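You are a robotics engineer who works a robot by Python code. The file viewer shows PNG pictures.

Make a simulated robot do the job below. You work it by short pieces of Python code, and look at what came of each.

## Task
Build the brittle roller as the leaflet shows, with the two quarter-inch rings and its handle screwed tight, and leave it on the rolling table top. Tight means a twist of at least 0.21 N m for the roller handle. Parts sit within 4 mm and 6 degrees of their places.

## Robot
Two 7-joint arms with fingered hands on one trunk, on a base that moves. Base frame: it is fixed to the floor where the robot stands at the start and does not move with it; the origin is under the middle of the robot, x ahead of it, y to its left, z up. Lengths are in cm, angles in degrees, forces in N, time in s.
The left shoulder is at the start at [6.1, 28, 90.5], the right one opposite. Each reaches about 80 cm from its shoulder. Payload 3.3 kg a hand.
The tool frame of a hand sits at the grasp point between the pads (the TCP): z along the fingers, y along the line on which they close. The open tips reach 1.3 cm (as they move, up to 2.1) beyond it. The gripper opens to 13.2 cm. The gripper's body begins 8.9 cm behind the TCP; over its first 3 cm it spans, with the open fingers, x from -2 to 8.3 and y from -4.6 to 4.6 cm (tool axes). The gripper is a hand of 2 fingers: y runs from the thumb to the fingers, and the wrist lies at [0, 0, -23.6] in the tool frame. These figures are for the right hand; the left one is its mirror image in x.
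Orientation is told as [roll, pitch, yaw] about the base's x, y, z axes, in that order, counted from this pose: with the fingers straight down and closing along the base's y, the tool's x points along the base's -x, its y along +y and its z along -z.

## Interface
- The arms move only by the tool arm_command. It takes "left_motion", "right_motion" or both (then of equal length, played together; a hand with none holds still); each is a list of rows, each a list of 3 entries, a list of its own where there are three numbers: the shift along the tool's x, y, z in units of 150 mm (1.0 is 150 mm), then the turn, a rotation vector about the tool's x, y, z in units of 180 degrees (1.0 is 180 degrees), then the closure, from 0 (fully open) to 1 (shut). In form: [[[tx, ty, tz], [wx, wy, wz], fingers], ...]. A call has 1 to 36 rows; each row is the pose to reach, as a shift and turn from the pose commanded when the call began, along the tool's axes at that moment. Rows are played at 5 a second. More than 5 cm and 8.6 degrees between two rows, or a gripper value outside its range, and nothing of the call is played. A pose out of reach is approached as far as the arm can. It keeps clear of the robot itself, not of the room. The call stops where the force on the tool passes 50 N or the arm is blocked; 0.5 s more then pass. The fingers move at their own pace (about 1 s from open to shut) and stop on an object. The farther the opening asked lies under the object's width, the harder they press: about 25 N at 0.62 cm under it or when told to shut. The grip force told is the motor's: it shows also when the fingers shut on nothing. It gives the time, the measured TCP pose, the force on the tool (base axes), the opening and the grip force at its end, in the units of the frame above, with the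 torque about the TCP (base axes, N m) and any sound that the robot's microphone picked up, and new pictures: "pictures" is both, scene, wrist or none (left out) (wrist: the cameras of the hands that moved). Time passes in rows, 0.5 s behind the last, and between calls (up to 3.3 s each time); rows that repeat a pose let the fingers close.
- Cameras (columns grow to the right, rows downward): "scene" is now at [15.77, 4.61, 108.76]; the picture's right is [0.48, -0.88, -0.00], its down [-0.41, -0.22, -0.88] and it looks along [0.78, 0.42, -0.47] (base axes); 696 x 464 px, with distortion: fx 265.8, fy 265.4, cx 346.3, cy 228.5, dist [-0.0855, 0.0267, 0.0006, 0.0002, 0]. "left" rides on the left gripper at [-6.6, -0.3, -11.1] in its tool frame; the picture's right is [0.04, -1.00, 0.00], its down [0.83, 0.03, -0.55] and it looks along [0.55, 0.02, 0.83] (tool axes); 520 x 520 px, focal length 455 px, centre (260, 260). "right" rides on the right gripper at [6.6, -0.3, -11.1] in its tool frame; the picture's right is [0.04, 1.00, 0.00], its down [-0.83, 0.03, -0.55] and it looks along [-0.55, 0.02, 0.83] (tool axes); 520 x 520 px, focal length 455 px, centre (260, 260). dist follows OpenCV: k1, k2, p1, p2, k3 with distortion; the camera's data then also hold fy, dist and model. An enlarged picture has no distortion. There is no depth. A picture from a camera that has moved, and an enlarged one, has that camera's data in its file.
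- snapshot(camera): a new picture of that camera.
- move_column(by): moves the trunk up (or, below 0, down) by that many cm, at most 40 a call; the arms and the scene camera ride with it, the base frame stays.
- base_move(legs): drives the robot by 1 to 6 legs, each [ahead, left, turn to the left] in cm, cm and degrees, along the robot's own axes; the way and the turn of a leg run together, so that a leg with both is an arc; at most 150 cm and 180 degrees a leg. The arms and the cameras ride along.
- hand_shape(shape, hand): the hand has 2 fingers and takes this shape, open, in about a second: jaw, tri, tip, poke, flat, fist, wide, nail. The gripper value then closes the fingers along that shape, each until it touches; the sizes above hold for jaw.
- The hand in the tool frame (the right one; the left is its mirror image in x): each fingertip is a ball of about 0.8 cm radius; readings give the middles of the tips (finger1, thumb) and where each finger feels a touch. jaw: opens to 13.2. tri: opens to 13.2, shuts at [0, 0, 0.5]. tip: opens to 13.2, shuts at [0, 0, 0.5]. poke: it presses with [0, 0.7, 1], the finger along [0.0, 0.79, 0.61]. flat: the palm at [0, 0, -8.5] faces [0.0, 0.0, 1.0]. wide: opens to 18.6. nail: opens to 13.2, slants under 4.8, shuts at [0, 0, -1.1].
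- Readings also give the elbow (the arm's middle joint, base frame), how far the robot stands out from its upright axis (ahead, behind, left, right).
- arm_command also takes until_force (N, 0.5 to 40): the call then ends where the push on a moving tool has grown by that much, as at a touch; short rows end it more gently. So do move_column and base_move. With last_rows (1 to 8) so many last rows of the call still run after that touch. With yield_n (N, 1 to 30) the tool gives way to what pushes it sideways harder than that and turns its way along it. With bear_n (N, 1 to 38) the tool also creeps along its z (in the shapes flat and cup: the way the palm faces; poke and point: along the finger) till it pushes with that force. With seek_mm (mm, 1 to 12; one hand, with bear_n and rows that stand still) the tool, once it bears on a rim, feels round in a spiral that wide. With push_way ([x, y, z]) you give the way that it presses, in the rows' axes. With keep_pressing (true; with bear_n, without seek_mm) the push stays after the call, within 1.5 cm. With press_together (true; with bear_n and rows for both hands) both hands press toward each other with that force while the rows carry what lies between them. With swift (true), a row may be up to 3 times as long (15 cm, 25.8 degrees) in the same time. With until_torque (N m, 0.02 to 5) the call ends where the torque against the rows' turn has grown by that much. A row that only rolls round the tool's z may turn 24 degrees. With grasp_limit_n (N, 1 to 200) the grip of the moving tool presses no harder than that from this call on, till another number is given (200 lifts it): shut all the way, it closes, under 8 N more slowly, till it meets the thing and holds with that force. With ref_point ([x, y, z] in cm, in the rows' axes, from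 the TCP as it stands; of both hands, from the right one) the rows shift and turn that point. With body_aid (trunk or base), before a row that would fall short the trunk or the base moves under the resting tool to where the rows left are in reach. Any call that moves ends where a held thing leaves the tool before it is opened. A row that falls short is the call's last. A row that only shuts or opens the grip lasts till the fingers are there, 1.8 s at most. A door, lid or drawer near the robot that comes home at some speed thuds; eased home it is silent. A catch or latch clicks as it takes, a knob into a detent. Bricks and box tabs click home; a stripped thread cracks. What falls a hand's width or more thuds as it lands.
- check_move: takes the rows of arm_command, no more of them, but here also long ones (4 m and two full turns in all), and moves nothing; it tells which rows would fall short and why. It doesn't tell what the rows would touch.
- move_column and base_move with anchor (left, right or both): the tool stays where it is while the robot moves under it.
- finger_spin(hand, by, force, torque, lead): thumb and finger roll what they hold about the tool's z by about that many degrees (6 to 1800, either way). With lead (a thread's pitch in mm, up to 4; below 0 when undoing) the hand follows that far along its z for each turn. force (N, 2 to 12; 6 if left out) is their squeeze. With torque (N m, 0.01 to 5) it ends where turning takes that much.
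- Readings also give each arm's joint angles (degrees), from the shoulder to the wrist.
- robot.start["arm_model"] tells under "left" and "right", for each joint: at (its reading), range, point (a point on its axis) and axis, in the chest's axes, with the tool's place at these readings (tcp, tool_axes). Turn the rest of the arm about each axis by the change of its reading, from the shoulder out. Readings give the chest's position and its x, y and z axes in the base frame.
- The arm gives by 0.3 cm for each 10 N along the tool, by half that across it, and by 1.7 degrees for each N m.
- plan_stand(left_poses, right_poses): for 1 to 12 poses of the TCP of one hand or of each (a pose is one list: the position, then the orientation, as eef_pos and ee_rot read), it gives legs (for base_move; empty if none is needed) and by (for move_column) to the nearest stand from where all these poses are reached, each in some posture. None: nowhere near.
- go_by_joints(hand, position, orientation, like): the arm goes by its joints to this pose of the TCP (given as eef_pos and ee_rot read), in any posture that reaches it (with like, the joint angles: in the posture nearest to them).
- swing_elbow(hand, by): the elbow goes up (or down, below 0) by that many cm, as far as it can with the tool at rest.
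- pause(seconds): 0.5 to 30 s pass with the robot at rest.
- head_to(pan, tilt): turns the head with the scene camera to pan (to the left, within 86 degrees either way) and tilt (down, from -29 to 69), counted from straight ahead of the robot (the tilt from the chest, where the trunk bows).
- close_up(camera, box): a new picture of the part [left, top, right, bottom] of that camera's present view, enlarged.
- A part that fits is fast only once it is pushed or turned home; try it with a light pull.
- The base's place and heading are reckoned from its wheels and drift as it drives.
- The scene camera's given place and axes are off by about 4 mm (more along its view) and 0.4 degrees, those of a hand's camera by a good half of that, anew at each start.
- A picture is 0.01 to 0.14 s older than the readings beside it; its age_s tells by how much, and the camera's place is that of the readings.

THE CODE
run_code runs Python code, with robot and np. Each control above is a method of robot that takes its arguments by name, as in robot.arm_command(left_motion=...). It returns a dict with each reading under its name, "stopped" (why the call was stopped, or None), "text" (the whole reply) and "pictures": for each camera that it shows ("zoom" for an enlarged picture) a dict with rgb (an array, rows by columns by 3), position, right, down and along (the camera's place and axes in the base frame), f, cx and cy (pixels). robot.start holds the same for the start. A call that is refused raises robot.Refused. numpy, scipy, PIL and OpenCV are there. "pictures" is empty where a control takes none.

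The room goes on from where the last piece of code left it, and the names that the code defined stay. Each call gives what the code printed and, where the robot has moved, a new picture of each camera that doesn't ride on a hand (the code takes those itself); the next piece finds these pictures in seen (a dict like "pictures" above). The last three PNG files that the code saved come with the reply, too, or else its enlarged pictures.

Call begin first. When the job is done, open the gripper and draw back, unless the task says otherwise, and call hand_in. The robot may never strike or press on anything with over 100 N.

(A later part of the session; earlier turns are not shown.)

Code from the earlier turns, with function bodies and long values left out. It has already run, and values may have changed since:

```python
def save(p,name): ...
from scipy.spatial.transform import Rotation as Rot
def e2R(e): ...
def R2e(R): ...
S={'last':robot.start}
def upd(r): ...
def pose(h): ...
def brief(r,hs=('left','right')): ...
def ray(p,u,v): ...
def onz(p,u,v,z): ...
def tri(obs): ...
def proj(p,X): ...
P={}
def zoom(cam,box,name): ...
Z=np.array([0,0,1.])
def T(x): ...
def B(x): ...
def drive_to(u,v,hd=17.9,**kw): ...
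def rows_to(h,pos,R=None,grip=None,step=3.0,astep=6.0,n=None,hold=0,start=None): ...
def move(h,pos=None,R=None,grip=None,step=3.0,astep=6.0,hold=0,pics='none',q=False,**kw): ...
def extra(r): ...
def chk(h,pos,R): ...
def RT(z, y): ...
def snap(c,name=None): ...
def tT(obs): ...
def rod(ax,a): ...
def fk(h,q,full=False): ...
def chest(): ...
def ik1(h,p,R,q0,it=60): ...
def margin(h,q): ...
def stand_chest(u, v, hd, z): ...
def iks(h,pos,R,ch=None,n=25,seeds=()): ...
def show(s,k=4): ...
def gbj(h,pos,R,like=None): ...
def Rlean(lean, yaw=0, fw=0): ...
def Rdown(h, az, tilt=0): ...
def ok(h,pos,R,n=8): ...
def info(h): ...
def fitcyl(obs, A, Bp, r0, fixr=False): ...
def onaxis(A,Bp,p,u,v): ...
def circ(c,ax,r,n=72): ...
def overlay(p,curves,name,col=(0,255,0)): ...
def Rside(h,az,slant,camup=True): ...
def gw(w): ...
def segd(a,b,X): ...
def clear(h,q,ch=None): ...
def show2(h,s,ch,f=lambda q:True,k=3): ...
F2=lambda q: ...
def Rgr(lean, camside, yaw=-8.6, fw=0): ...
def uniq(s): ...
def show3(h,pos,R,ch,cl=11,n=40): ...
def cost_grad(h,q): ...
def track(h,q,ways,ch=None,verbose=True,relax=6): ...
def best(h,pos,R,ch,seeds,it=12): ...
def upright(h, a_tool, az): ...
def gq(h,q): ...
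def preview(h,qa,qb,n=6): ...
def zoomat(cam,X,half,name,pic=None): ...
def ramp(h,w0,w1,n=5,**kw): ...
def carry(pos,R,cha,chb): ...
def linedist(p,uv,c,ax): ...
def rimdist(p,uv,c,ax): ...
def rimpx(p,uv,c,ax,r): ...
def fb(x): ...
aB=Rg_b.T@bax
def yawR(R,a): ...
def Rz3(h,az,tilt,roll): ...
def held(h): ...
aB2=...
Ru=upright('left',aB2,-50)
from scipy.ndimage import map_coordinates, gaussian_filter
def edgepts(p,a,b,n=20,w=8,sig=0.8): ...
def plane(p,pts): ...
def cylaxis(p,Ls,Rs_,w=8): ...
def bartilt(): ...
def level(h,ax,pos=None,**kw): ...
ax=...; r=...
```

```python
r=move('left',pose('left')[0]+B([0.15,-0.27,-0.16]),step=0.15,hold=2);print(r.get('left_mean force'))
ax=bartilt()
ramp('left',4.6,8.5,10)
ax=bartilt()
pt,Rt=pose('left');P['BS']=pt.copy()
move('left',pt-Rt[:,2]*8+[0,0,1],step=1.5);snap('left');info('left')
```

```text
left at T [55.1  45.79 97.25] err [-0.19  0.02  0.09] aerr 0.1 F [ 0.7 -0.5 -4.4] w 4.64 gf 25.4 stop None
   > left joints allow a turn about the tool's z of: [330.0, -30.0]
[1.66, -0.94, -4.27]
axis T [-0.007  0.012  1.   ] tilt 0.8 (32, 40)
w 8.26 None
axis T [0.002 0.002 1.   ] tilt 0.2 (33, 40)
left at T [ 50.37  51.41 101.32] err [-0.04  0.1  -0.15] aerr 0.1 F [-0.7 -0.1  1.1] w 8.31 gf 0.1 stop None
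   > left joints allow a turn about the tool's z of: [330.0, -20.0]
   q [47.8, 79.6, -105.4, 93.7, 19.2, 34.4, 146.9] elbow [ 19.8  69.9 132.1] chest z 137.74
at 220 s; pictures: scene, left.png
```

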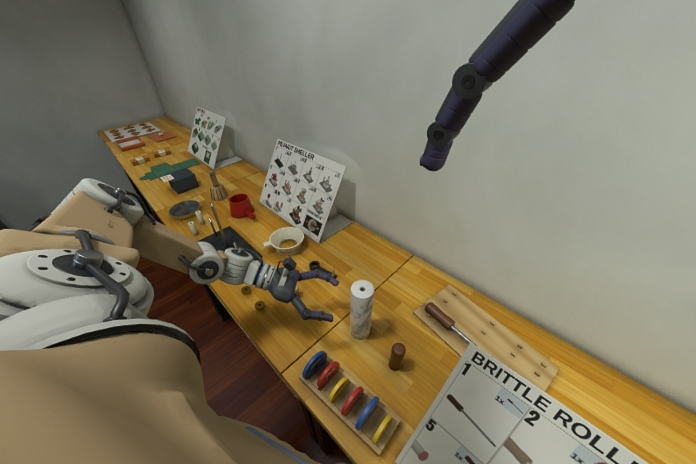

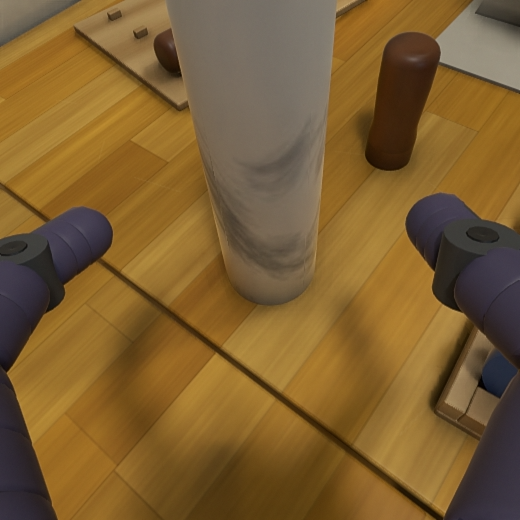

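```python
aJ=B([72.2,28.4,90.7]);aax=B([np.sin(np.radians(8.5)),np.cos(np.radians(8.5)),0])
pa=aJ-aax*8
for hd in (-53,-65):
  for zc in (137.5,143):
    ch=stand_chest(17.2,13.4,hd,zc)
    for lean in (0,10):
        m,qg=best('left',T(pa),Rgr(lean,-1),ch,[[83,80,-125,103,-64,-15,159]]);print(hd,zc,lean,round(m),None if qg is None else qg.round(0))
    m,qg=best('left',T(pa),Rgr(0,1),ch,[[83,80,-125,103,-64,-15,-20]]);print(hd,zc,'cam+',round(m),None if qg is None else qg.round(0))
```

```text
-53 137.5 0 14 [ 62.  74. -96. 100. -58. -13. 158.]
-53 137.5 10 8 [ 61.  64. -91.  95. -73. -17. 164.]
-53 137.5 cam+ 29 [  70.   73. -107.  101.  -55.  -12.  -21.]
-53 143 0 19 [ 53.  67. -97.  90. -49. -13. 153.]
-53 143 10 14 [ 54.  59. -93.  84. -64. -18. 158.]
-53 143 cam+ 39 [  61.   67. -107.   90.  -45.  -11.  -25.]
-65 137.5 0 13 [  60.   91. -108.  110.  -43.  -14.  159.]
-65 137.5 10 4 [ 48.  83. -89. 107. -61. -18. 168.]
-65 137.5 cam+ 34 [  59.   91. -107.  110.  -43.  -14.  -21.]
-65 143 0 15 [  44.   83. -103.  100.  -33.  -13.  157.]
-65 143 10 9 [ 42.  76. -92.  96. -52. -18. 163.]
-65 143 cam+ 39 [  49.   83. -108.  100.  -32.  -13.  -23.]
at 220 s; pictures: none, as the robot has not moved
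```

```python
move('left',B([46,57,112]),step=2.5)
move('left',B([43,64,120]),Rside('left',-55,30),grip=gw(4.5));info('left')
qpre=[61.5,129.2,-86.4,103.4,-27.8,53.1,-50.4]
preview('left',S['last']['left_joint angles'],qpre,4)
gq('left',qpre)
r=upd(robot.base_move(legs=[[0,0,-58]])); extra(r); x,y,h=r['robot x, y, heading'];print(T([x,y,0]),h-17.9,T(pose('left')[0]))
for i,(pos,R) in enumerate([(B([73,24,110]),Rgr(-12,1)),(pa+[0,0,7],Rgr(3,1))]):
    if not ok('left',pos,R): break
    move('left',pos,R);info('left');snap('left','b%d'%i)
```

```text
left at T [ 45.94  56.92 111.97] err [-0.06 -0.08 -0.03] aerr 0.1 F [0.1 0.1 0.3] w 8.31 gf 0.0 stop None
   > left joints allow a turn about the tool's z of: [320.0, -30.0]
left at T [ 43.22  64.11 119.86] err [ 0.22  0.11 -0.14] aerr 0.4 F [ 1.4 -0.  -0.1] w 4.27 gf 0.0 stop None
   > left joints allow a turn about the tool's z of: [360.0, -50.0]
   q [45.7, 109.4, -68.1, 94.1, -25.0, 64.0, 140.5] elbow [ 10.2  69.1 143.7] chest z 137.91
  tcp [ 43.  64. 120.] wrist [ 31.  81. 132.] elbow [ 10.  69. 144.]
  tcp [ 40.  67. 120.] wrist [ 27.  81. 133.] elbow [  7.  68. 145.]
  tcp [ 37.  69. 120.] wrist [ 23.  81. 134.] elbow [  4.  67. 146.]
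  tcp [ 34.  70. 119.] wrist [ 18.  80. 134.] elbow [  1.  65. 146.]
left at T [ 33.51  70.15 118.79] q [59.5, 129.9, -86.3, 103.9, -25.1, 53.6, -49.1] elbow [  0.8  64.2 146.6] stop None
[17.26764484 13.11764238  0.        ] -53.0 [ 74.14422125  29.65683994 118.9       ]
left at T [ 73.02  24.13 109.9 ] err [ 0.02  0.13 -0.1 ] aerr 0.5 F [-0.3  0.4 -0.2] w 4.52 gf 0.0 stop None
   > left joints allow a turn about the tool's z of: [170.0, -180.0]
   q [-30.7, 123.2, 8.9, 117.5, -67.0, 12.8, -4.6] elbow [ 66.7  34.5 150.6] chest z 137.77
left at T [71.22 20.27 97.69] err [ 0.2  -0.22 -0.01] aerr 0.2 F [ 0.1 -0.1  0.2] w 4.5 gf 0.0 stop None
   > left joints allow a turn about the tool's z of: [170.0, -180.0]
   q [-52.8, 111.9, 12.1, 113.5, -42.5, -3.0, -11.2] elbow [ 68.7  36.  142.5] chest z 137.87
at 234 s; pictures: scene, b0.png, b1.png
```

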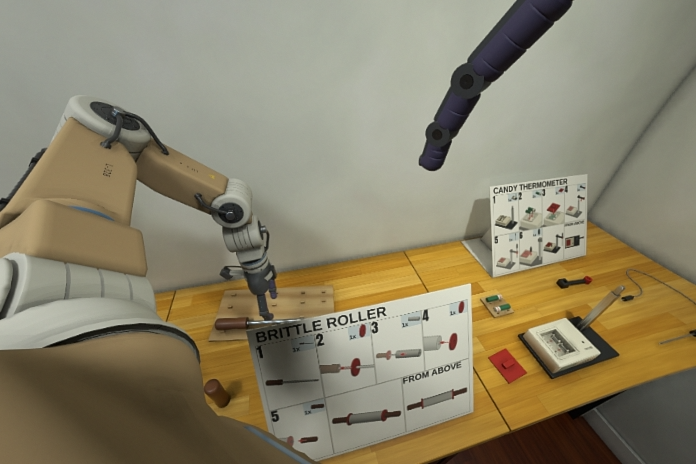

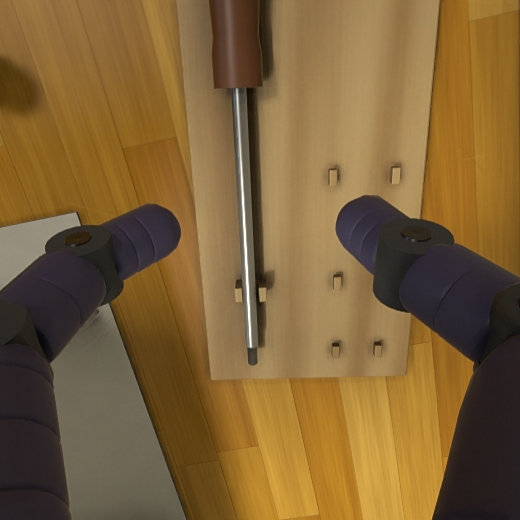

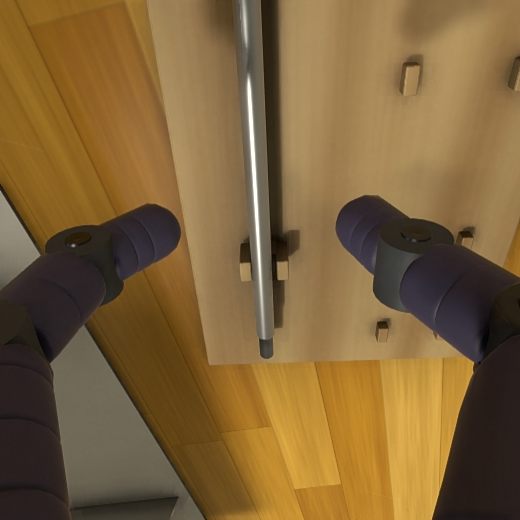

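```python
b0,b1=P['b0'],P['b1']
print(tT([(b0,251.5,346),(b1,265.5,334)]),tT([(b0,253,362),(b1,266.5,353)]),tT([(b0,211,379),(b1,209,365)]))
zr=90.6
sh=onz(b0,251.5,346,zr);aJ=onz(b0,239,88,zr);x1=onz(b1,247.5,2,zr);print(T(sh),T(aJ),T(x1),T(onz(b1,265.5,334,zr)),np.linalg.norm(sh-aJ))
aax=(aJ-sh)/np.linalg.norm(aJ-sh);ayaw=-np.degrees(np.arctan2(T(aax)[0],T(aax)[1]));print(ayaw)
pa=aJ-aax*7.6;Ra=Rgr(3,1,ayaw)
move('left',pa+[0,0,2.5],Ra,step=1.5,grip=gw(3.2),until_force=6)
move('left',pa+[0,0,0.0],Ra,step=0.7,until_force=4);info('left')
p=snap('left');overlay(p,[circ(pa,aax,0.48),circ(sh,aax,0.48)],'o1')
```

```text
(array([69.3 ,  8.9 , 90.43]), array([0.02, 0.02])) (array([69.12,  7.45, 90.53]), array([0.01, 0.01])) (array([64.96,  5.4 , 89.04]), array([0.01, 0.01]))
[69.30133847  9.002545   90.6       ] [72.19710626 28.27072076 90.6       ] [71.7478333  25.21751639 90.6       ] [69.35097458  9.07583919 90.6       ] 19.484559740433756
-8.546880296068839
left at T [70.9  20.61 93.06] err [-0.17 -0.15 -0.04] aerr 0.4 F [ 0.5 -0.1  0.9] w 3.15 gf 0.1 stop None
   > left joints allow a turn about the tool's z of: [170.0, -180.0]
left at T [71.07 20.92 92.51] err [0.   0.16 1.91] aerr 0.3 F [ 0.5  0.3 -0.2] w 3.15 gf 0.1 stop None
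   > left hand out of reach, approached as far as the arm can: row 2 (row 2: joint 1 at its end (1 is at the shoulder); short by 0.6 cm and 0.0 degrees)
   > left joints allow a turn about the tool's z of: [160.0, -180.0]
   q [-65.6, 125.4, 0.8, 108.4, -17.3, -3.4, -6.5] elbow [ 69.4  29.7 142.1] chest z 137.63
at 237 s; pictures: scene, left.png, o1.png
```

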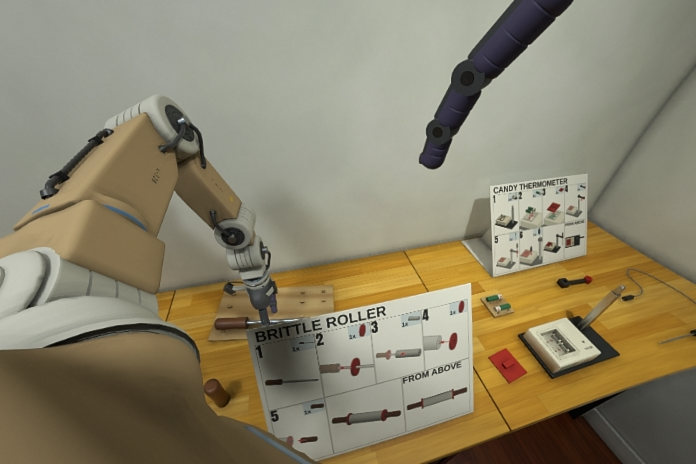

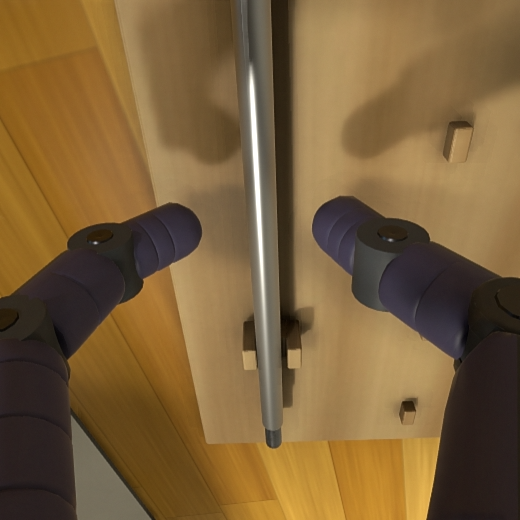

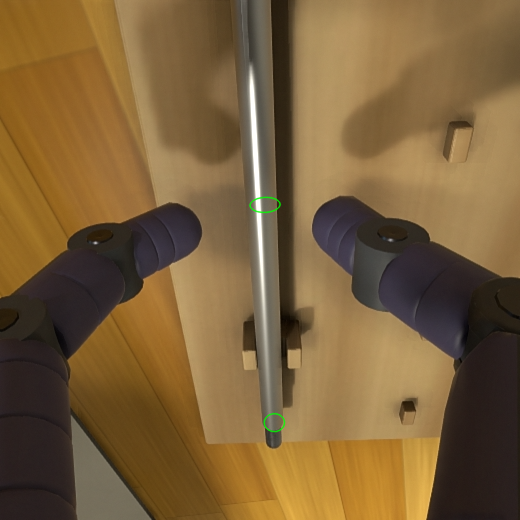

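```python
move('left',pa+[0,0,8],Ra,step=2);info('left')
m,qg=best('left',T(pa+[0,0,8]),Ra,chest(),[[70,85,-107,105,-55,-12,-21]]);print(m,qg.round(0))
preview('left',S['last']['left_joint angles'],qg,6)
```

```text
left at T [70.98 20.66 98.63] err [-0.09 -0.09  0.03] aerr 0.3 F [-0.3 -0.6 -0.5] w 3.15 gf 0.1 stop None
   > left joints allow a turn about the tool's z of: [170.0, -180.0]
   q [-46.7, 125.2, -7.1, 116.3, -24.5, 0.1, -5.6] elbow [ 68.5  31.7 147.1] chest z 137.8
16.245064145773156 [  80.   82. -102.  112.  -68.   -8.  -18.]
  tcp [71. 21. 99.] wrist [ 71.  22. 123.] elbow [ 69.  32. 147.]
  tcp [ 76.  28. 102.] wrist [ 73.  28. 125.] elbow [ 66.  39. 148.]
  tcp [ 75.  31. 101.] wrist [ 73.  32. 124.] elbow [ 64.  45. 145.]
  tcp [72. 29. 98.] wrist [ 72.  31. 122.] elbow [ 64.  46. 140.]
  tcp [70. 25. 97.] wrist [ 71.  27. 121.] elbow [ 66.  45. 137.]
  tcp [71. 21. 99.] wrist [ 71.  22. 122.] elbow [ 68.  41. 136.]
at 238 s; pictures: scene
```

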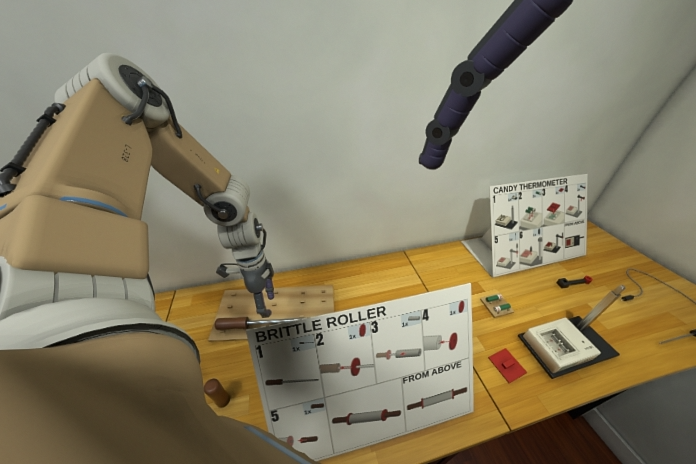

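```python
move('left',pa+[0,0,10],Ra,step=2)
m,qg=best('left',T(pa+[0,0,10]),Ra,chest(),[[70,85,-107,105,-55,-12,-21]]);print(m,qg.round(0))
gbj('left',pa+[0,0,10],Ra,like=qg)
move('left',pa+[0,0,2.5],Ra,step=1.5,until_force=6);info('left')
p=snap('left','g0');overlay(p,[circ(pa,aax,0.48),circ(sh,aax,0.48)],'o1')
```

```text
left at T [ 71.09  20.75 100.58] err [ 0.02 -0.   -0.02] aerr 0.5 F [-0.1  0.3 -0.1] w 3.15 gf 0.1 stop None
   > left joints allow a turn about the tool's z of: [170.0, -180.0]
12.615487919678003 [  88.   83. -106.  114.  -71.   -6.  -16.]
left at T [ 71.06  20.8  100.53] q [81.6, 84.0, -98.1, 114.5, -72.2, -6.9, -16.5] elbow [ 67.3  41.  137.1] stop None
left at T [71.1  20.63 93.2 ] err [ 0.03 -0.13  0.1 ] aerr 0.2 F [ 0.5 -0.2  0.2] w 3.15 gf 0.0 stop None
   > left joints allow a turn about the tool's z of: [150.0, -190.0]
   q [70.1, 78.3, -103.0, 105.6, -56.4, -11.1, -21.9] elbow [ 67.7  39.  134.3] chest z 137.82
at 247 s; pictures: scene, g0.png, o1.png
```

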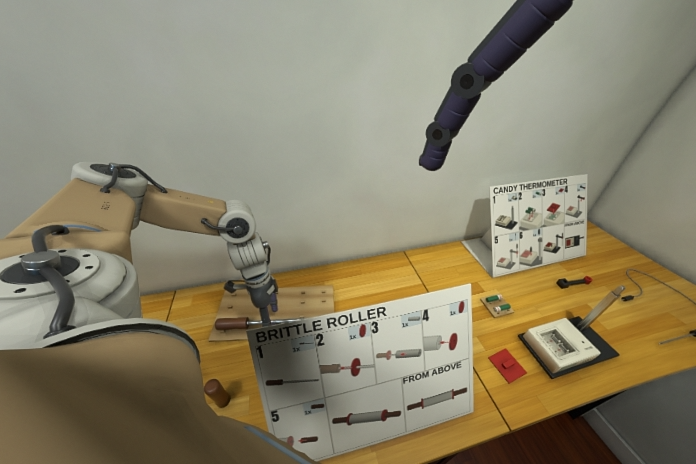

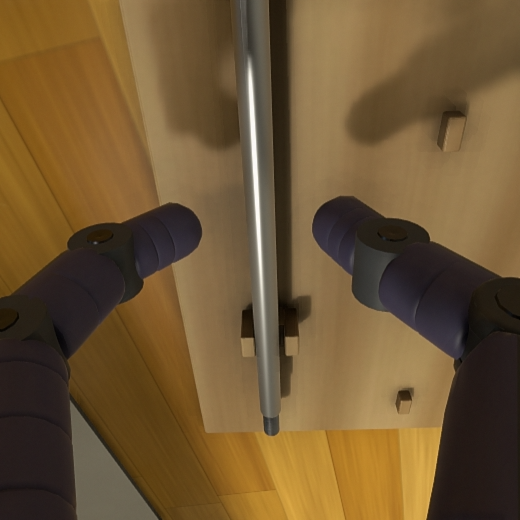

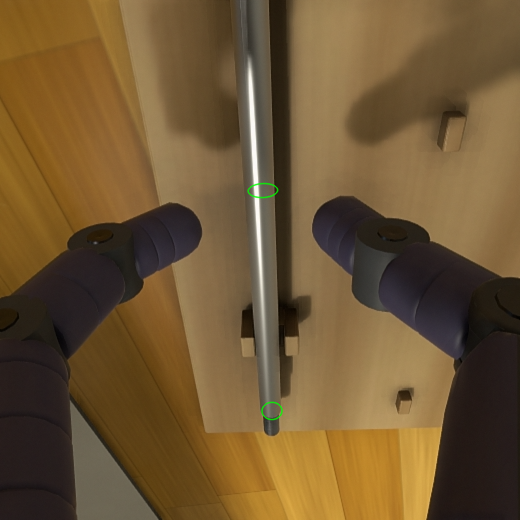

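```python
move('left',pa+B([-0.05,0,0.15]),Ra,step=0.6,until_force=4)
ramp('left',3.1,1.4,3)
r=move('left',grip=1.0,hold=4,grasp_limit_n=22);held('left')
snap('left','g1');Rg_a=pose('left')[1];pg_a=pose('left')[0]
r=move('left',pose('left')[0]+[0,0,2.2],step=0.5,hold=3);print(r.get('left_mean force'));held('left');snap('left','g2')
r=upd(robot.pause(seconds=3));print(r.get('left_mean force'));held('left');snap('left','g3')
```

```text
left at T [70.93 20.83 90.69] err [-0.08  0.07 -0.06] aerr 0.6 F [ 0.   0.  -0.2] w 3.15 gf 0.1 stop None
   > left joints allow a turn about the tool's z of: [150.0, -200.0]
w 1.56 None
left at T [71.03 20.8  90.79] err [ 0.14 -0.05  0.06] aerr 0.0 F [0.8 0.3 1.7] w 1.34 gf 21.4 stop None
   > left joints allow a turn about the tool's z of: [150.0, -200.0]
   tips [[0.0, 0.81, 0.17], [-0.04, -1.16, 0.29]] touch [[0.02, 0.29, 0.29], [0.06, -0.71, 0.51]] T [-0.02 -0.   -0.01]
left at T [70.95 20.83 93.05] err [-0.09  0.03  0.06] aerr 0.0 F [ 0.3 -1.3  0.2] w 0.0 gf 0.1 stop stopped in row 8 (left hand): the held thing left the tool; the commanded pose is now the measured one
   > left joints allow a turn about the tool's z of: [150.0, -190.0]
   > stopped in row 8 (left hand): the held thing left the tool; the commanded pose is now the measured one
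[-0.52, -0.14, 0.65]
   tips [[0.1, 0.56, 0.59], [-0.01, -0.99, 0.56]] touch None T [0.01 0.03 0.02]
[-0.02, 0.03, -0.01]
   tips [[-0.08, 0.41, 0.48], [0.0, -0.5, 0.35]] touch None T [ 0.01 -0.    0.  ]
at 256 s; pictures: scene, g1.png, g2.png, g3.png
```

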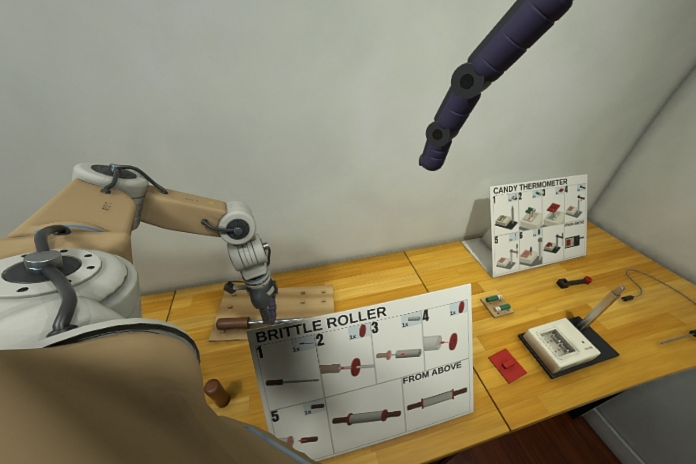

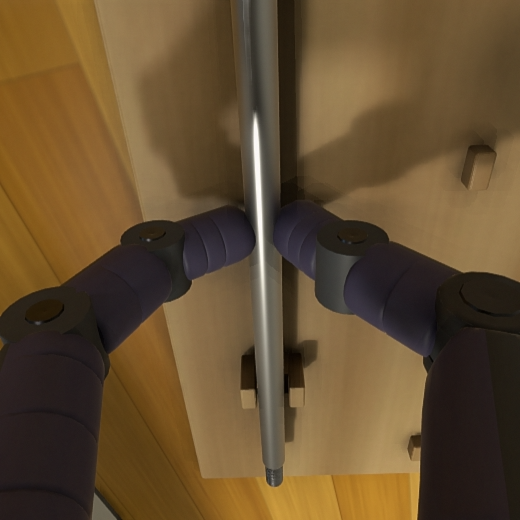

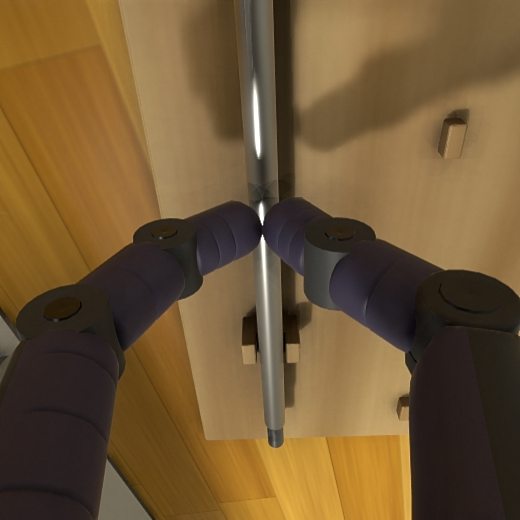

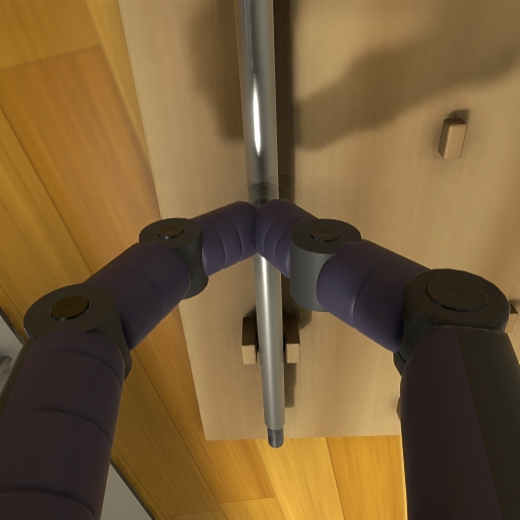

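```python
move('left',grip=gw(3.0),hold=2,q=True)
move('left',pa+B([-0.05,0,0.2]),Ra,step=0.7,until_force=4,q=True)
r=move('left',pa+B([-0.05,0,-1.0]),Ra,step=0.15,until_force=2.0);held('left')
snap('left','g0')
```

```text
left at T [71.14 20.75 90.29] err [ 0.12 -0.01  0.69] aerr 0.1 F [-0.1 -0.5 -0.3] w 2.94 gf 0.0 stop stopped in row 6 (left hand): the force on the tool changed by as much as was asked; the commanded pose now lies on the row's line, as far along as the tool got
   > left joints allow a turn about the tool's z of: [150.0, -200.0]
   > stopped in row 6 (left hand): the force on the tool changed by as much as was asked; the commanded pose now lies on the row's line, as far along as the tool got
   tips [[-0.04, 2.33, 0.52], [0.06, -2.26, 0.48]] touch None T [-0.02 -0.03  0.02]
at 260 s; pictures: scene, g0.png
```

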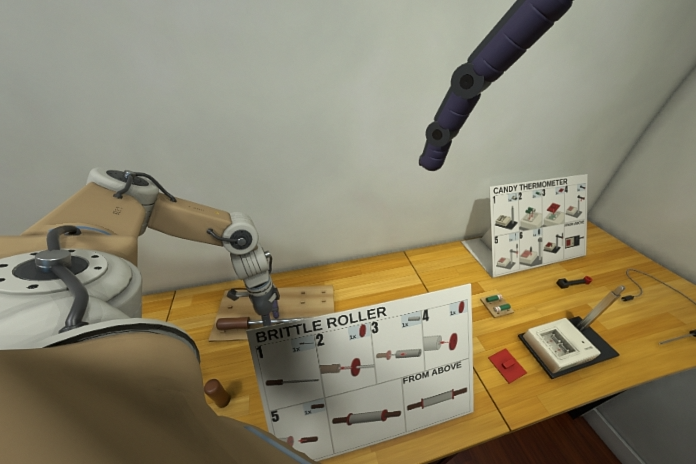

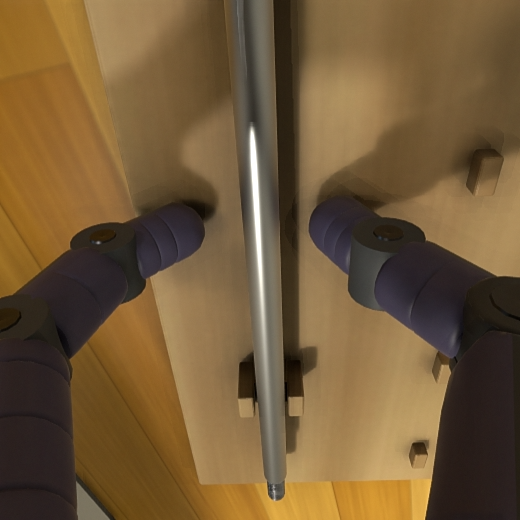

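```python
move('left',pose('left')[0]-[0,0,0.08],q=True)
ramp('left',2.9,1.4,3,grasp_limit_n=14)
r=move('left',grip=1.0,hold=4,grasp_limit_n=14);held('left')
snap('left','g1');Rg_a=pose('left')[1];pg_a=pose('left')[0]
r=move('left',pose('left')[0]+[0,0,1.5],step=0.4,hold=3);print(r.get('left_mean force'));held('left');snap('left','g2')
r=upd(robot.pause(seconds=3));print(r.get('left_mean force'));held('left');snap('left','g3')
```

```text
w 0.9 None
left at T [70.98 20.76 90.27] err [ 0.02  0.   -0.01] aerr 0.0 F [-0.1  0.3 -0.2] w 0.12 gf 14.1 stop None
   > left joints allow a turn about the tool's z of: [150.0, -200.0]
   tips [[-0.04, 0.35, 0.3], [0.02, -0.52, 0.28]] touch None T [ 0.    0.   -0.01]
left at T [71.01 20.71 91.88] err [ 0.04 -0.05  0.11] aerr 0.0 F [ 0.5  0.8 -0.9] w 0.07 gf 14.3 stop None
   > left joints allow a turn about the tool's z of: [150.0, -190.0]
[-0.12, 0.66, -0.81]
   tips [[-0.04, 0.35, 0.3], [0.02, -0.52, 0.28]] touch None T [-0.06 -0.01  0.  ]
[-0.04, 0.14, -0.87]
   tips [[-0.04, 0.35, 0.3], [0.02, -0.52, 0.28]] touch None T [ 0.    0.   -0.01]
at 268 s; pictures: scene, g1.png, g2.png, g3.png
```

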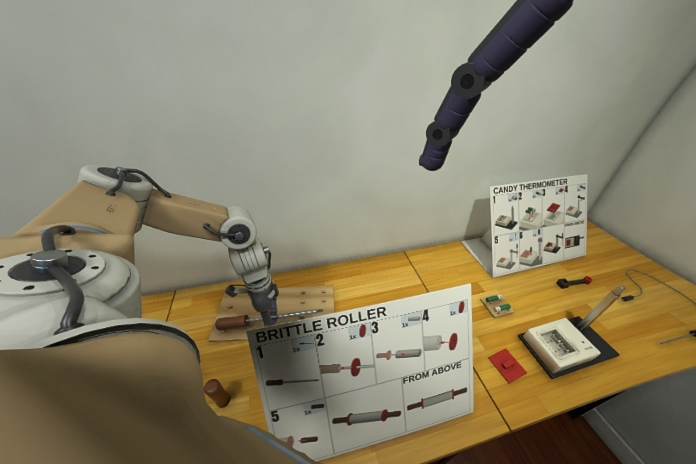

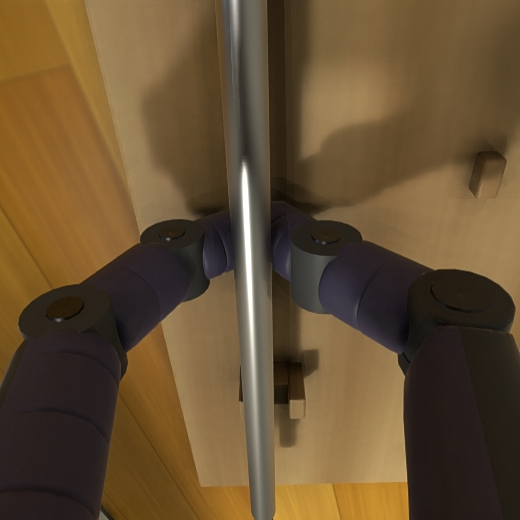

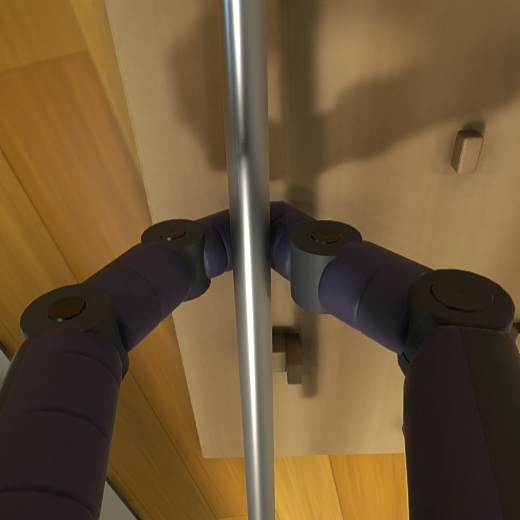

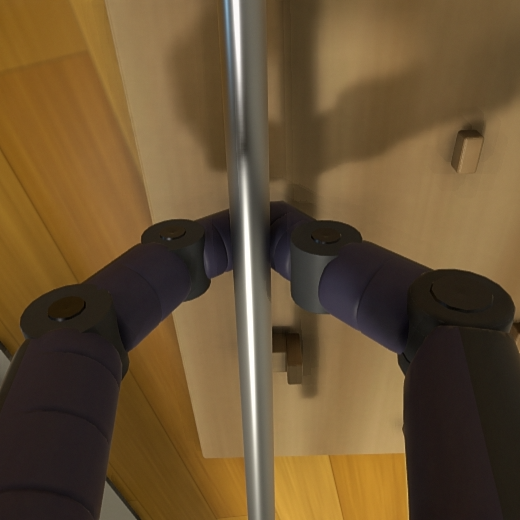

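```python
r=move('left',pg_a+B([0.15,0,0.05]),step=0.3,until_force=3)
ramp('left',0,3.2,12)
snap('left','g1')
move('left',pose('left')[0]+[0,0,6],step=1.5)
move('left',aJ+aax*2.5+[0,0,8],Rgr(-10,1,ayaw),grip=gw(5.4));info('left');snap('left','g2')
```

```text
left at T [71.18 20.82 90.12] err [ 0.06  0.06 -0.2 ] aerr 0.2 F [ 0.6 -0.9 -0.5] w 0.07 gf 13.7 stop None
   > left joints allow a turn about the tool's z of: [150.0, -200.0]
w 2.87 None
left at T [71.23 20.83 96.06] err [ 0.   -0.03 -0.16] aerr 0.4 F [-0.3 -0.5 -1.2] w 3.31 gf 0.0 stop None
   > left joints allow a turn about the tool's z of: [150.0, -190.0]
left at T [72.52 30.72 98.74] err [-0.05 -0.03  0.14] aerr 0.2 F [-0.   0.3 -0.3] w 5.42 gf 0.1 stop None
   > left joints allow a turn about the tool's z of: [140.0, -190.0]
   q [73.3, 88.1, -95.7, 110.9, -78.3, -12.3, -22.6] elbow [ 66.5  42.8 136.4] chest z 137.82
at 276 s; pictures: scene, g1.png, g2.png
```

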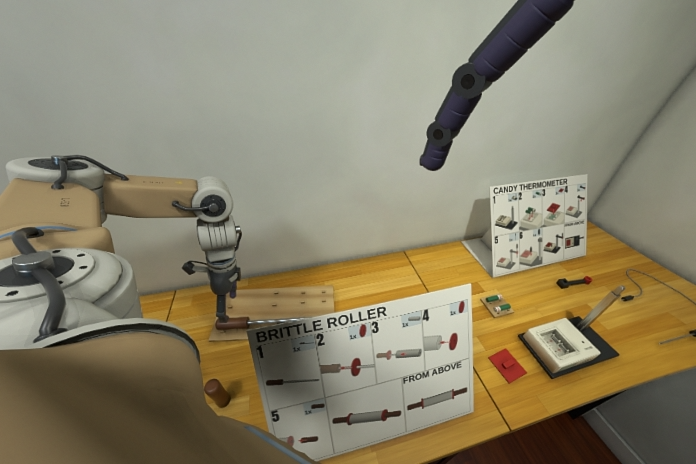

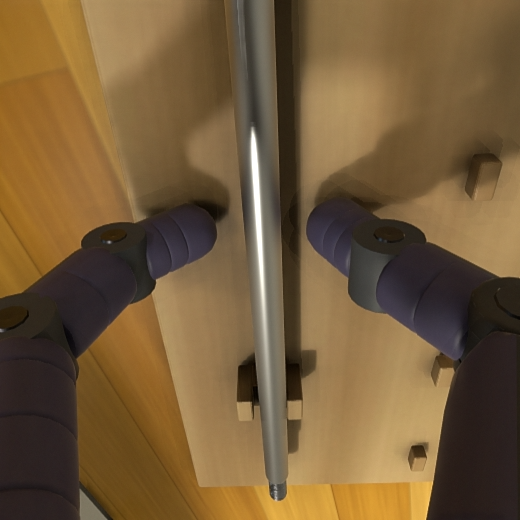

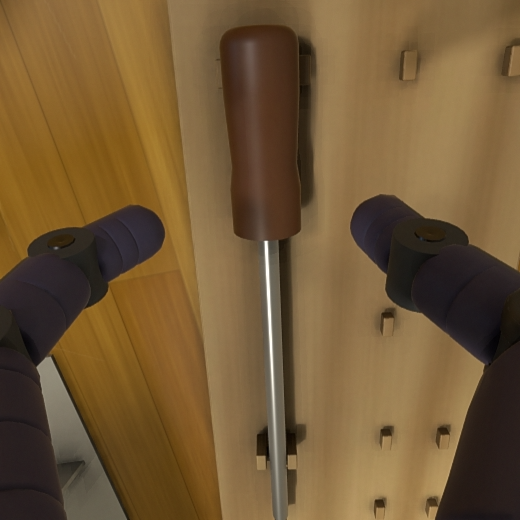

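```python
g2=P['g2'];zr=90.5
e1=onz(g2,233,232,zr);e2=onz(g2,301,232,zr);aJ=(e1+e2)/2;print(T(aJ),np.linalg.norm(e1-e2))
w1_=onz(g2,231.5,178,zr);w2_=onz(g2,297,178,zr);print('waist',T((w1_+w2_)/2),np.linalg.norm(w1_-w2_))
print('end',T(onz(g2,258,30,zr+0.8)))
pa=aJ+aax*2.7
for hd in (-53,-45):
  for zc in (141,145):
    ch=stand_chest(17.2,13.4,hd,zc)
    for lean in (5,12):
        m,qg=best('left',T(pa),Rgr(lean,-1),ch,[[83,80,-125,103,-64,-15,159]]);print(hd,zc,lean,round(m),None if qg is None else qg.round(0))
ch=stand_chest(17.2,13.4,-53,144)
m,qg=best('left',T(pa),Rgr(8,-1),ch,[[83,80,-125,103,-64,-15,159]])
track('left',qg,[(pa+[0,0,7],Rgr(8,-1))],ch)
track('left',qg,[(pa+[0,0,3],Rgr(-5,-1)),(B([73,30,104]),Rside('left',-90,6)),(B([72,28,114]),Rside('left',-85,6))],ch);
```

```text
[72.10790263 27.91463152 90.5       ] 3.2236846232937943
waist [72.45440072 30.48600634 90.5       ] 2.9554139400164234
end [73.30698603 36.35443493 91.3       ]
-53 141 5 26 [  56.   79. -104.   93.  -46.  -11.  146.]
-53 141 12 20 [  57.   74. -103.   92.  -56.  -16.  152.]
-53 145 5 27 [  48.   73. -103.   85.  -40.  -10.  145.]
-53 145 12 23 [  50.   68. -101.   83.  -50.  -15.  149.]
-45 141 5 28 [  62.   67. -104.   86.  -54.  -10.  144.]
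-45 141 12 23 [  64.   61. -105.   83.  -61.  -14.  149.]
-45 145 5 31 [  55.   62. -103.   77.  -48.   -9.  141.]
-45 145 12 27 [  57.   56. -103.   74.  -56.  -13.  145.]
   [73. 31. 98.] m22 err0.0 cl 18.9 [ 54.  82. -93. 100. -60. -14. 150.] elbow [ 67.  41. 140.]
   [73. 31. 94.] m28 err0.0 cl 19.8 [ 42.  85. -95.  93. -34.  -3. 139.] elbow [ 66.  43. 140.]
   [ 73.  30. 104.] m3 err0.0 cl 22.9 [-21.  51. -14.  28.  15.  98. 142.] elbow [ 56.  45. 125.]
   [ 72.  28. 114.] m1 err0.0 cl 19.2 [-65.  60.   6.  74.  51.  67. 170.] elbow [ 54.  53. 135.]
at 276 s; pictures: none, as the robot has not moved
```

```python
for hd,zc in ((-38,138),(-28,138),(-20,138),(-20,133)):
    ch=stand_chest(17.2,13.4,hd,zc)
    m,qg=best('left',T(pa),Rgr(10,-1),ch,[[83,60,-125,83,-64,-15,149]]);print(hd,zc,round(m),qg.round(0))
    track('left',qg,[(pa+[0,0,6],Rgr(10,-1))],ch)
    track('left',qg,[(pa+[0,0,3],Rgr(-5,-1)),(B([72,32,108]),Rside('left',-65,10)),(B([68,38,120]),Rside('left',-55,10))],ch);
```

```text
-38 138 19 [  75.   54. -110.   81.  -65.  -10.  148.]
   [73. 31. 96.] m14 err0.0 cl 18.6 [  89.   57. -117.   91.  -70.   -6.  154.] elbow [ 64.  41. 136.]
   [73. 31. 94.] m22 err0.0 cl 19.5 [  74.   69. -103.   89.  -58.   -2.  138.] elbow [ 62.  47. 134.]
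   [ 72.  32. 108.] m0 err0.0 cl 22.0 [-23.  86. -60.  89.  71.  28. 172.] elbow [ 54.  57. 133.]
   [ 68.  38. 120.] m0 err0.0 cl 21.1 [  26.  113. -121.  116.   79.   27.  168.] elbow [ 49.  59. 146.]
-28 138 19 [  77.   35. -114.   64.  -65.   -3.  142.]
   [73. 31. 96.] m15 err0.0 cl 18.6 [  89.   38. -120.   76.  -69.    1.  148.] elbow [ 61.  40. 136.]
   [73. 31. 94.] m21 err0.0 cl 19.5 [  79.   50. -107.   74.  -59.    3.  135.] elbow [ 60.  45. 133.]
   [ 72.  32. 108.] m8 err0.0 cl 22.1 [ 13.  82. -73.  89.  44.  33. 164.] elbow [ 48.  61. 132.]
   [ 68.  38. 120.] m5 err0.0 cl 21.1 [ 29. 110. -98. 118.  54.  25. 167.] elbow [ 42.  64. 144.]
-20 138 19 [  77.   17. -117.   42.  -65.    6.  133.]
   [73. 31. 96.] m15 err0.0 cl 18.6 [  88.   22. -121.   58.  -69.    8.  140.] elbow [ 58.  37. 135.]
   [73. 31. 94.] m20 err0.0 cl 19.0 [  80.   33. -110.   58.  -61.   10.  129.] elbow [ 57.  43. 133.]
   [ 72.  32. 108.] m20 err0.0 cl 22.1 [ 16.  72. -54.  87.  13.  37. 152.] elbow [ 42.  63. 128.]
   [ 68.  38. 120.] m4 err0.0 cl 21.1 [  8. 104. -64. 114.  44.  22. 168.] elbow [ 39.  66. 143.]
-20 133 17 [  87.   21. -122.   57.  -67.    8.  140.]
   [73. 31. 96.] m15 err0.0 cl 18.4 [  97.   23. -126.   67.  -69.   13.  146.] elbow [ 58.  38. 135.]
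   [73. 31. 94.] m18 err0.0 cl 19.0 [  90.   36. -115.   68.  -62.   12.  135.] elbow [ 58.  44. 132.]
   [ 72.  32. 108.] m13 err0.0 cl 22.1 [ 28.  80. -67.  95.  18.  33. 159.] elbow [ 43.  64. 127.]
   [ 68.  38. 120.] m2 err0.0 cl 21.1 [ 46. 109. -83. 120.  25.  23. 170.] elbow [ 34.  67. 138.]
at 276 s; pictures: none, as the robot has not moved
```

```python
pos,R=B([74,30,118]),Rgr(50,1,-8.6,10)
if ok('left',pos,R): move('left',pos,R);info('left')
r=upd(robot.base_move(legs=[[0,0,33]])); extra(r); x,y,h=r['robot x, y, heading'];print(T([x,y,0]),h-17.9,T(pose('left')[0]))
pos,R=B([73,30,113]),Rgr(-50,-1,10)
m,qg=best('left',T(pos),R,chest(),[[30,70,-70,87,-13,27,140]]);print(m,qg.round(0))
preview('left',S['last']['left_joint angles'],qg,5)
track('left',qg,[(B([73,30,104]),Rgr(-20,-1)),(pa+[0,0,6],Rgr(5,-1)),(pa,Rgr(10,-1))]);
```

```text
left at T [ 74.1   30.09 117.89] err [ 0.1   0.09 -0.11] aerr 0.5 F [ 0.6 -1.  -0.1] w 5.4 gf 0.0 stop None
   > left joints allow a turn about the tool's z of: [120.0, -240.0]
   q [91.3, 125.8, -86.3, 98.4, -67.8, 44.6, -66.7] elbow [ 52.2  55.4 138.2] chest z 138.03
[17.25021029 13.29141245  0.        ] -19.9 [ 55.79366466  58.34570665 118.        ]
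29.816851086291905 [ 66.  69. -66.  85. -54.  26. 141.]
  tcp [ 55.  58. 118.] wrist [ 45.  74. 133.] elbow [ 23.  68. 138.]
  tcp [ 62.  55. 118.] wrist [ 54.  70. 135.] elbow [ 30.  68. 139.]
  tcp [ 68.  49. 117.] wrist [ 61.  64. 134.] elbow [ 38.  67. 139.]
  tcp [ 71.  40. 115.] wrist [ 67.  56. 132.] elbow [ 44.  64. 137.]
  tcp [ 73.  30. 113.] wrist [ 70.  48. 128.] elbow [ 49.  60. 134.]
   [ 73.  30. 104.] m21 err0.0 cl 21.1 [  91.   44. -108.   66.  -63.   24.  128.] elbow [ 56.  49. 138.]
   [73. 31. 96.] m18 err0.0 cl 19.7 [  87.   25. -120.   59.  -66.   10.  138.] elbow [ 58.  39. 135.]
   [73. 31. 90.] m19 err0.0 cl 16.1 [  76.   14. -121.   39.  -64.    9.  132.] elbow [ 56.  34. 130.]
at 281 s; pictures: scene
```

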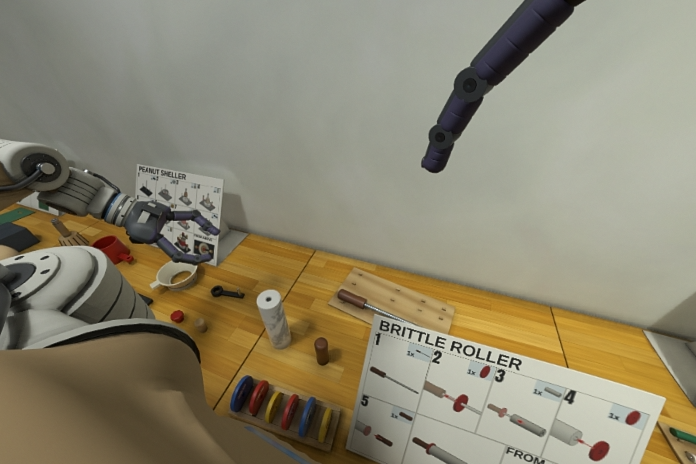

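```python
gbj('left',pos,R,like=qg)
for i,(pos,R) in enumerate([(B([73,30,104]),Rgr(-25,-1)),(pa+[0,0,5],Rgr(5,-1))]):
    if not ok('left',pos,R): break
    move('left',pos,R);info('left');snap('left','b%d'%i)
```

```text
left at T [ 73.16  30.03 112.96] q [65.7, 70.2, -64.8, 87.4, -54.3, 26.1, 141.9] elbow [ 48.7  59.7 133.8] stop None
left at T [ 72.86  29.95 103.82] err [-0.14 -0.05 -0.18] aerr 0.1 F [0.1 0.4 0. ] w 5.4 gf 0.0 stop None
   > left joints allow a turn about the tool's z of: [320.0, -60.0]
   q [80.9, 47.8, -86.3, 63.8, -72.9, 17.9, 118.1] elbow [ 55.6  50.2 134.5] chest z 137.95
left at T [72.5  30.65 95.76] err [-0.01  0.07  0.26] aerr 0.6 F [ 0.4 -0.2 -0.4] w 5.4 gf 0.0 stop None
   > left joints allow a turn about the tool's z of: [320.0, -50.0]
   q [80.2, 28.2, -102.1, 56.8, -74.1, -2.1, 130.8] elbow [ 57.2  40.6 132.9] chest z 138.04
at 289 s; pictures: scene, b0.png, b1.png
```

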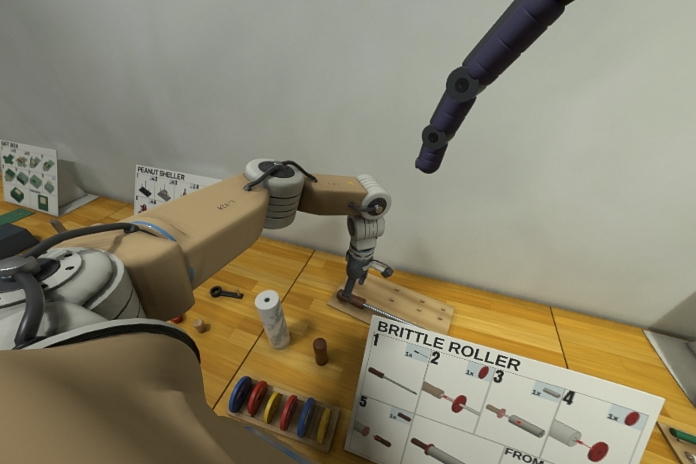

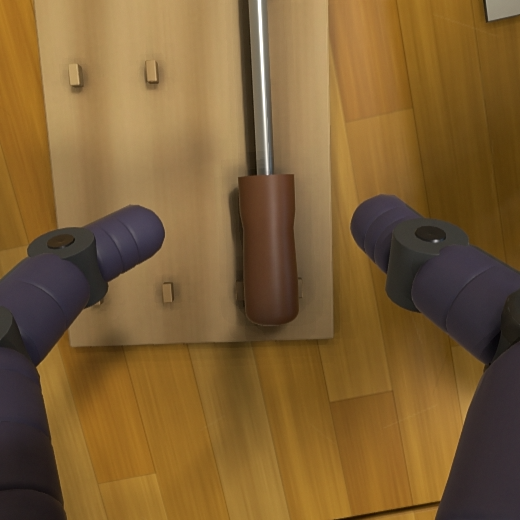

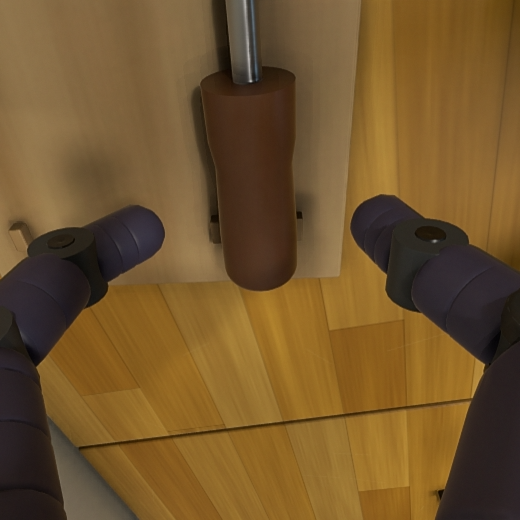

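```python
b0,b1=P['b0'],P['b1']
print(tT([(b0,266,175),(b1,248,80)]),tT([(b0,334,339),(b1,340,276)]))
zr=90.55
aJ=(onz(b1,248,80,zr)+onz(b0,266,175,zr))/2;x1=onz(b0,258,2,zr);print(T(onz(b1,248,80,zr)),T(onz(b0,266,175,zr)))
d=onz(b0,266,175,zr)-x1;aax=d/np.linalg.norm(d);ayaw=-np.degrees(np.arctan2(T(aax)[0],T(aax)[1]));print(ayaw)
pa=aJ+aax*2.7;Ra=Rgr(12,-1,ayaw)
tg=pa-Ra[:,2]*0.15
move('left',tg+[0,0,2],Ra,step=1.2,until_force=5)
move('left',tg,Ra,step=0.5,until_force=4);info('left')
p=snap('left','g0');overlay(p,[circ(aJ,aax,1.6),circ(pa,aax,1.47),circ(aJ+aax*8.7,aax,1.1)],'o1')
```

```text
(array([72.43, 27.91, 90.15]), array([0.05, 0.05])) (array([70.03, 39.04, 88.25]), array([0.01, 0.01]))
[72.43805645 27.78761506 90.55      ] [72.38216065 27.9400736  90.55      ]
-8.217487234921029
left at T [72.96 30.28 92.57] err [ 0.17 -0.22 -0.13] aerr 0.4 F [ 0.1 -0.7  0.5] w 5.4 gf 0.0 stop None
   > left joints allow a turn about the tool's z of: [320.0, -60.0]
left at T [72.72 30.64 90.78] err [-0.07  0.14  0.08] aerr 0.3 F [-0.6  0.2  0.7] w 5.4 gf 0.0 stop None
   > left joints allow a turn about the tool's z of: [320.0, -60.0]
   q [74.1, 15.2, -108.4, 36.5, -71.0, -1.6, 127.2] elbow [ 56.2  34.1 129.5] chest z 138.04
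at 293 s; pictures: scene, g0.png, o1.png
```

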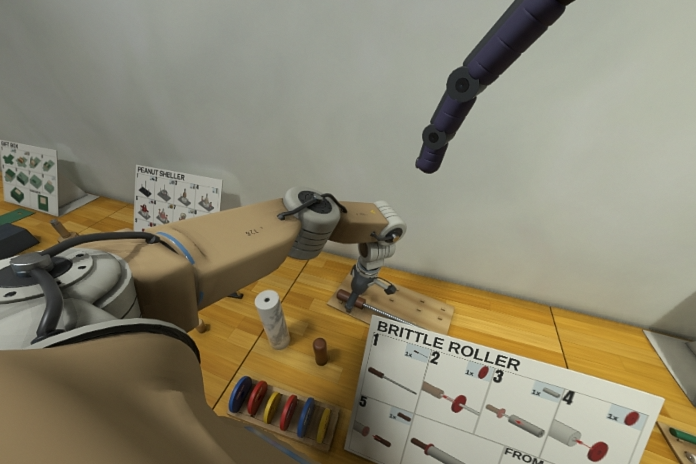

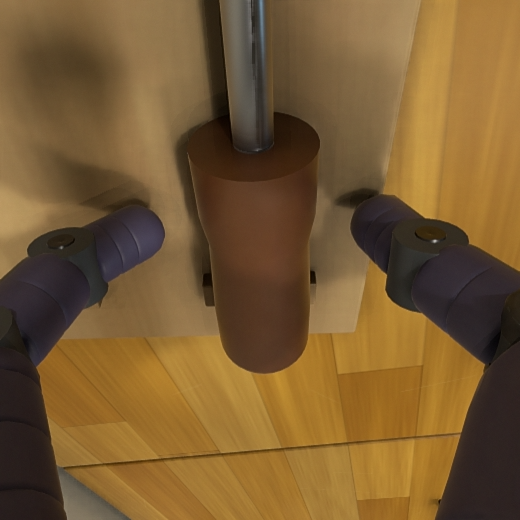

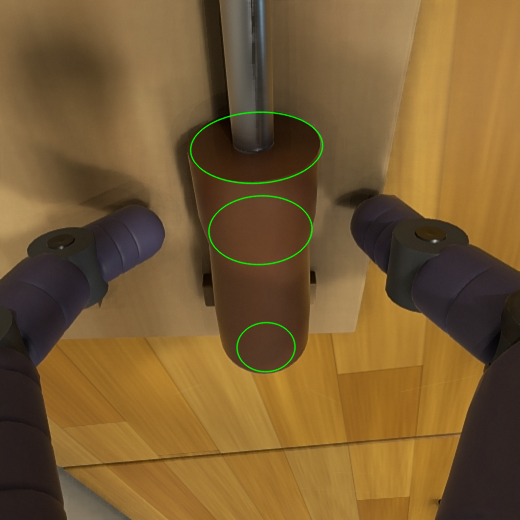

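```python
move('left',tg+B([0.03,0,-0.2]),Ra,q=True)
ramp('left',5.4,3.2,3,grasp_limit_n=200)
r=move('left',grip=1.0,hold=4);held('left')
snap('left','g1');Rg_a=pose('left')[1];pg_a=pose('left')[0];aA=Rg_a.T@(-aax);print(aA,Rg_a.T@(pa-pg_a))
Ru=upright('left',aA,-68)
rows=rows_to('left',pg_a+[0,0,2.0],Rot.from_rotvec(Rg_a[:,1]*8,degrees=True).as_matrix()@Rg_a,n=2)
print('tip dir after',T(Rot.from_rotvec(Rg_a[:,1]*8,degrees=True).as_matrix()@(-aax)))
rows+=rows_to('left',B([74,32,111]),Ru,n=1)
print(robot.check_move(left_motion=rows)['text'])
```

```text
w 3.19 None
left at T [72.87 30.57 90.54] err [-0.01 -0.01  0.01] aerr 0.0 F [-0.4  0.3  0.3] w 3.05 gf 25.3 stop None
   > left joints allow a turn about the tool's z of: [320.0, -70.0]
   tips [[0.0, 1.89, 0.39], [0.09, -2.25, 0.31]] touch [[0.02, 1.49, 0.35], [-0.01, -1.69, 0.36]] T [-0.03 -0.01  0.03]
[-0.97849709  0.00493076 -0.20620168] [-0.04349971 -0.07176033 -0.01938646]
tip dir after [-0.14149256 -0.98010774 -0.13917141]
every row is in reach
left fingertips at the last pose, as now bent (base frame): [[62.2, 54.0, 110.9], [59.0, 51.5, 110.9]]
at 296 s; pictures: scene, g1.png
```

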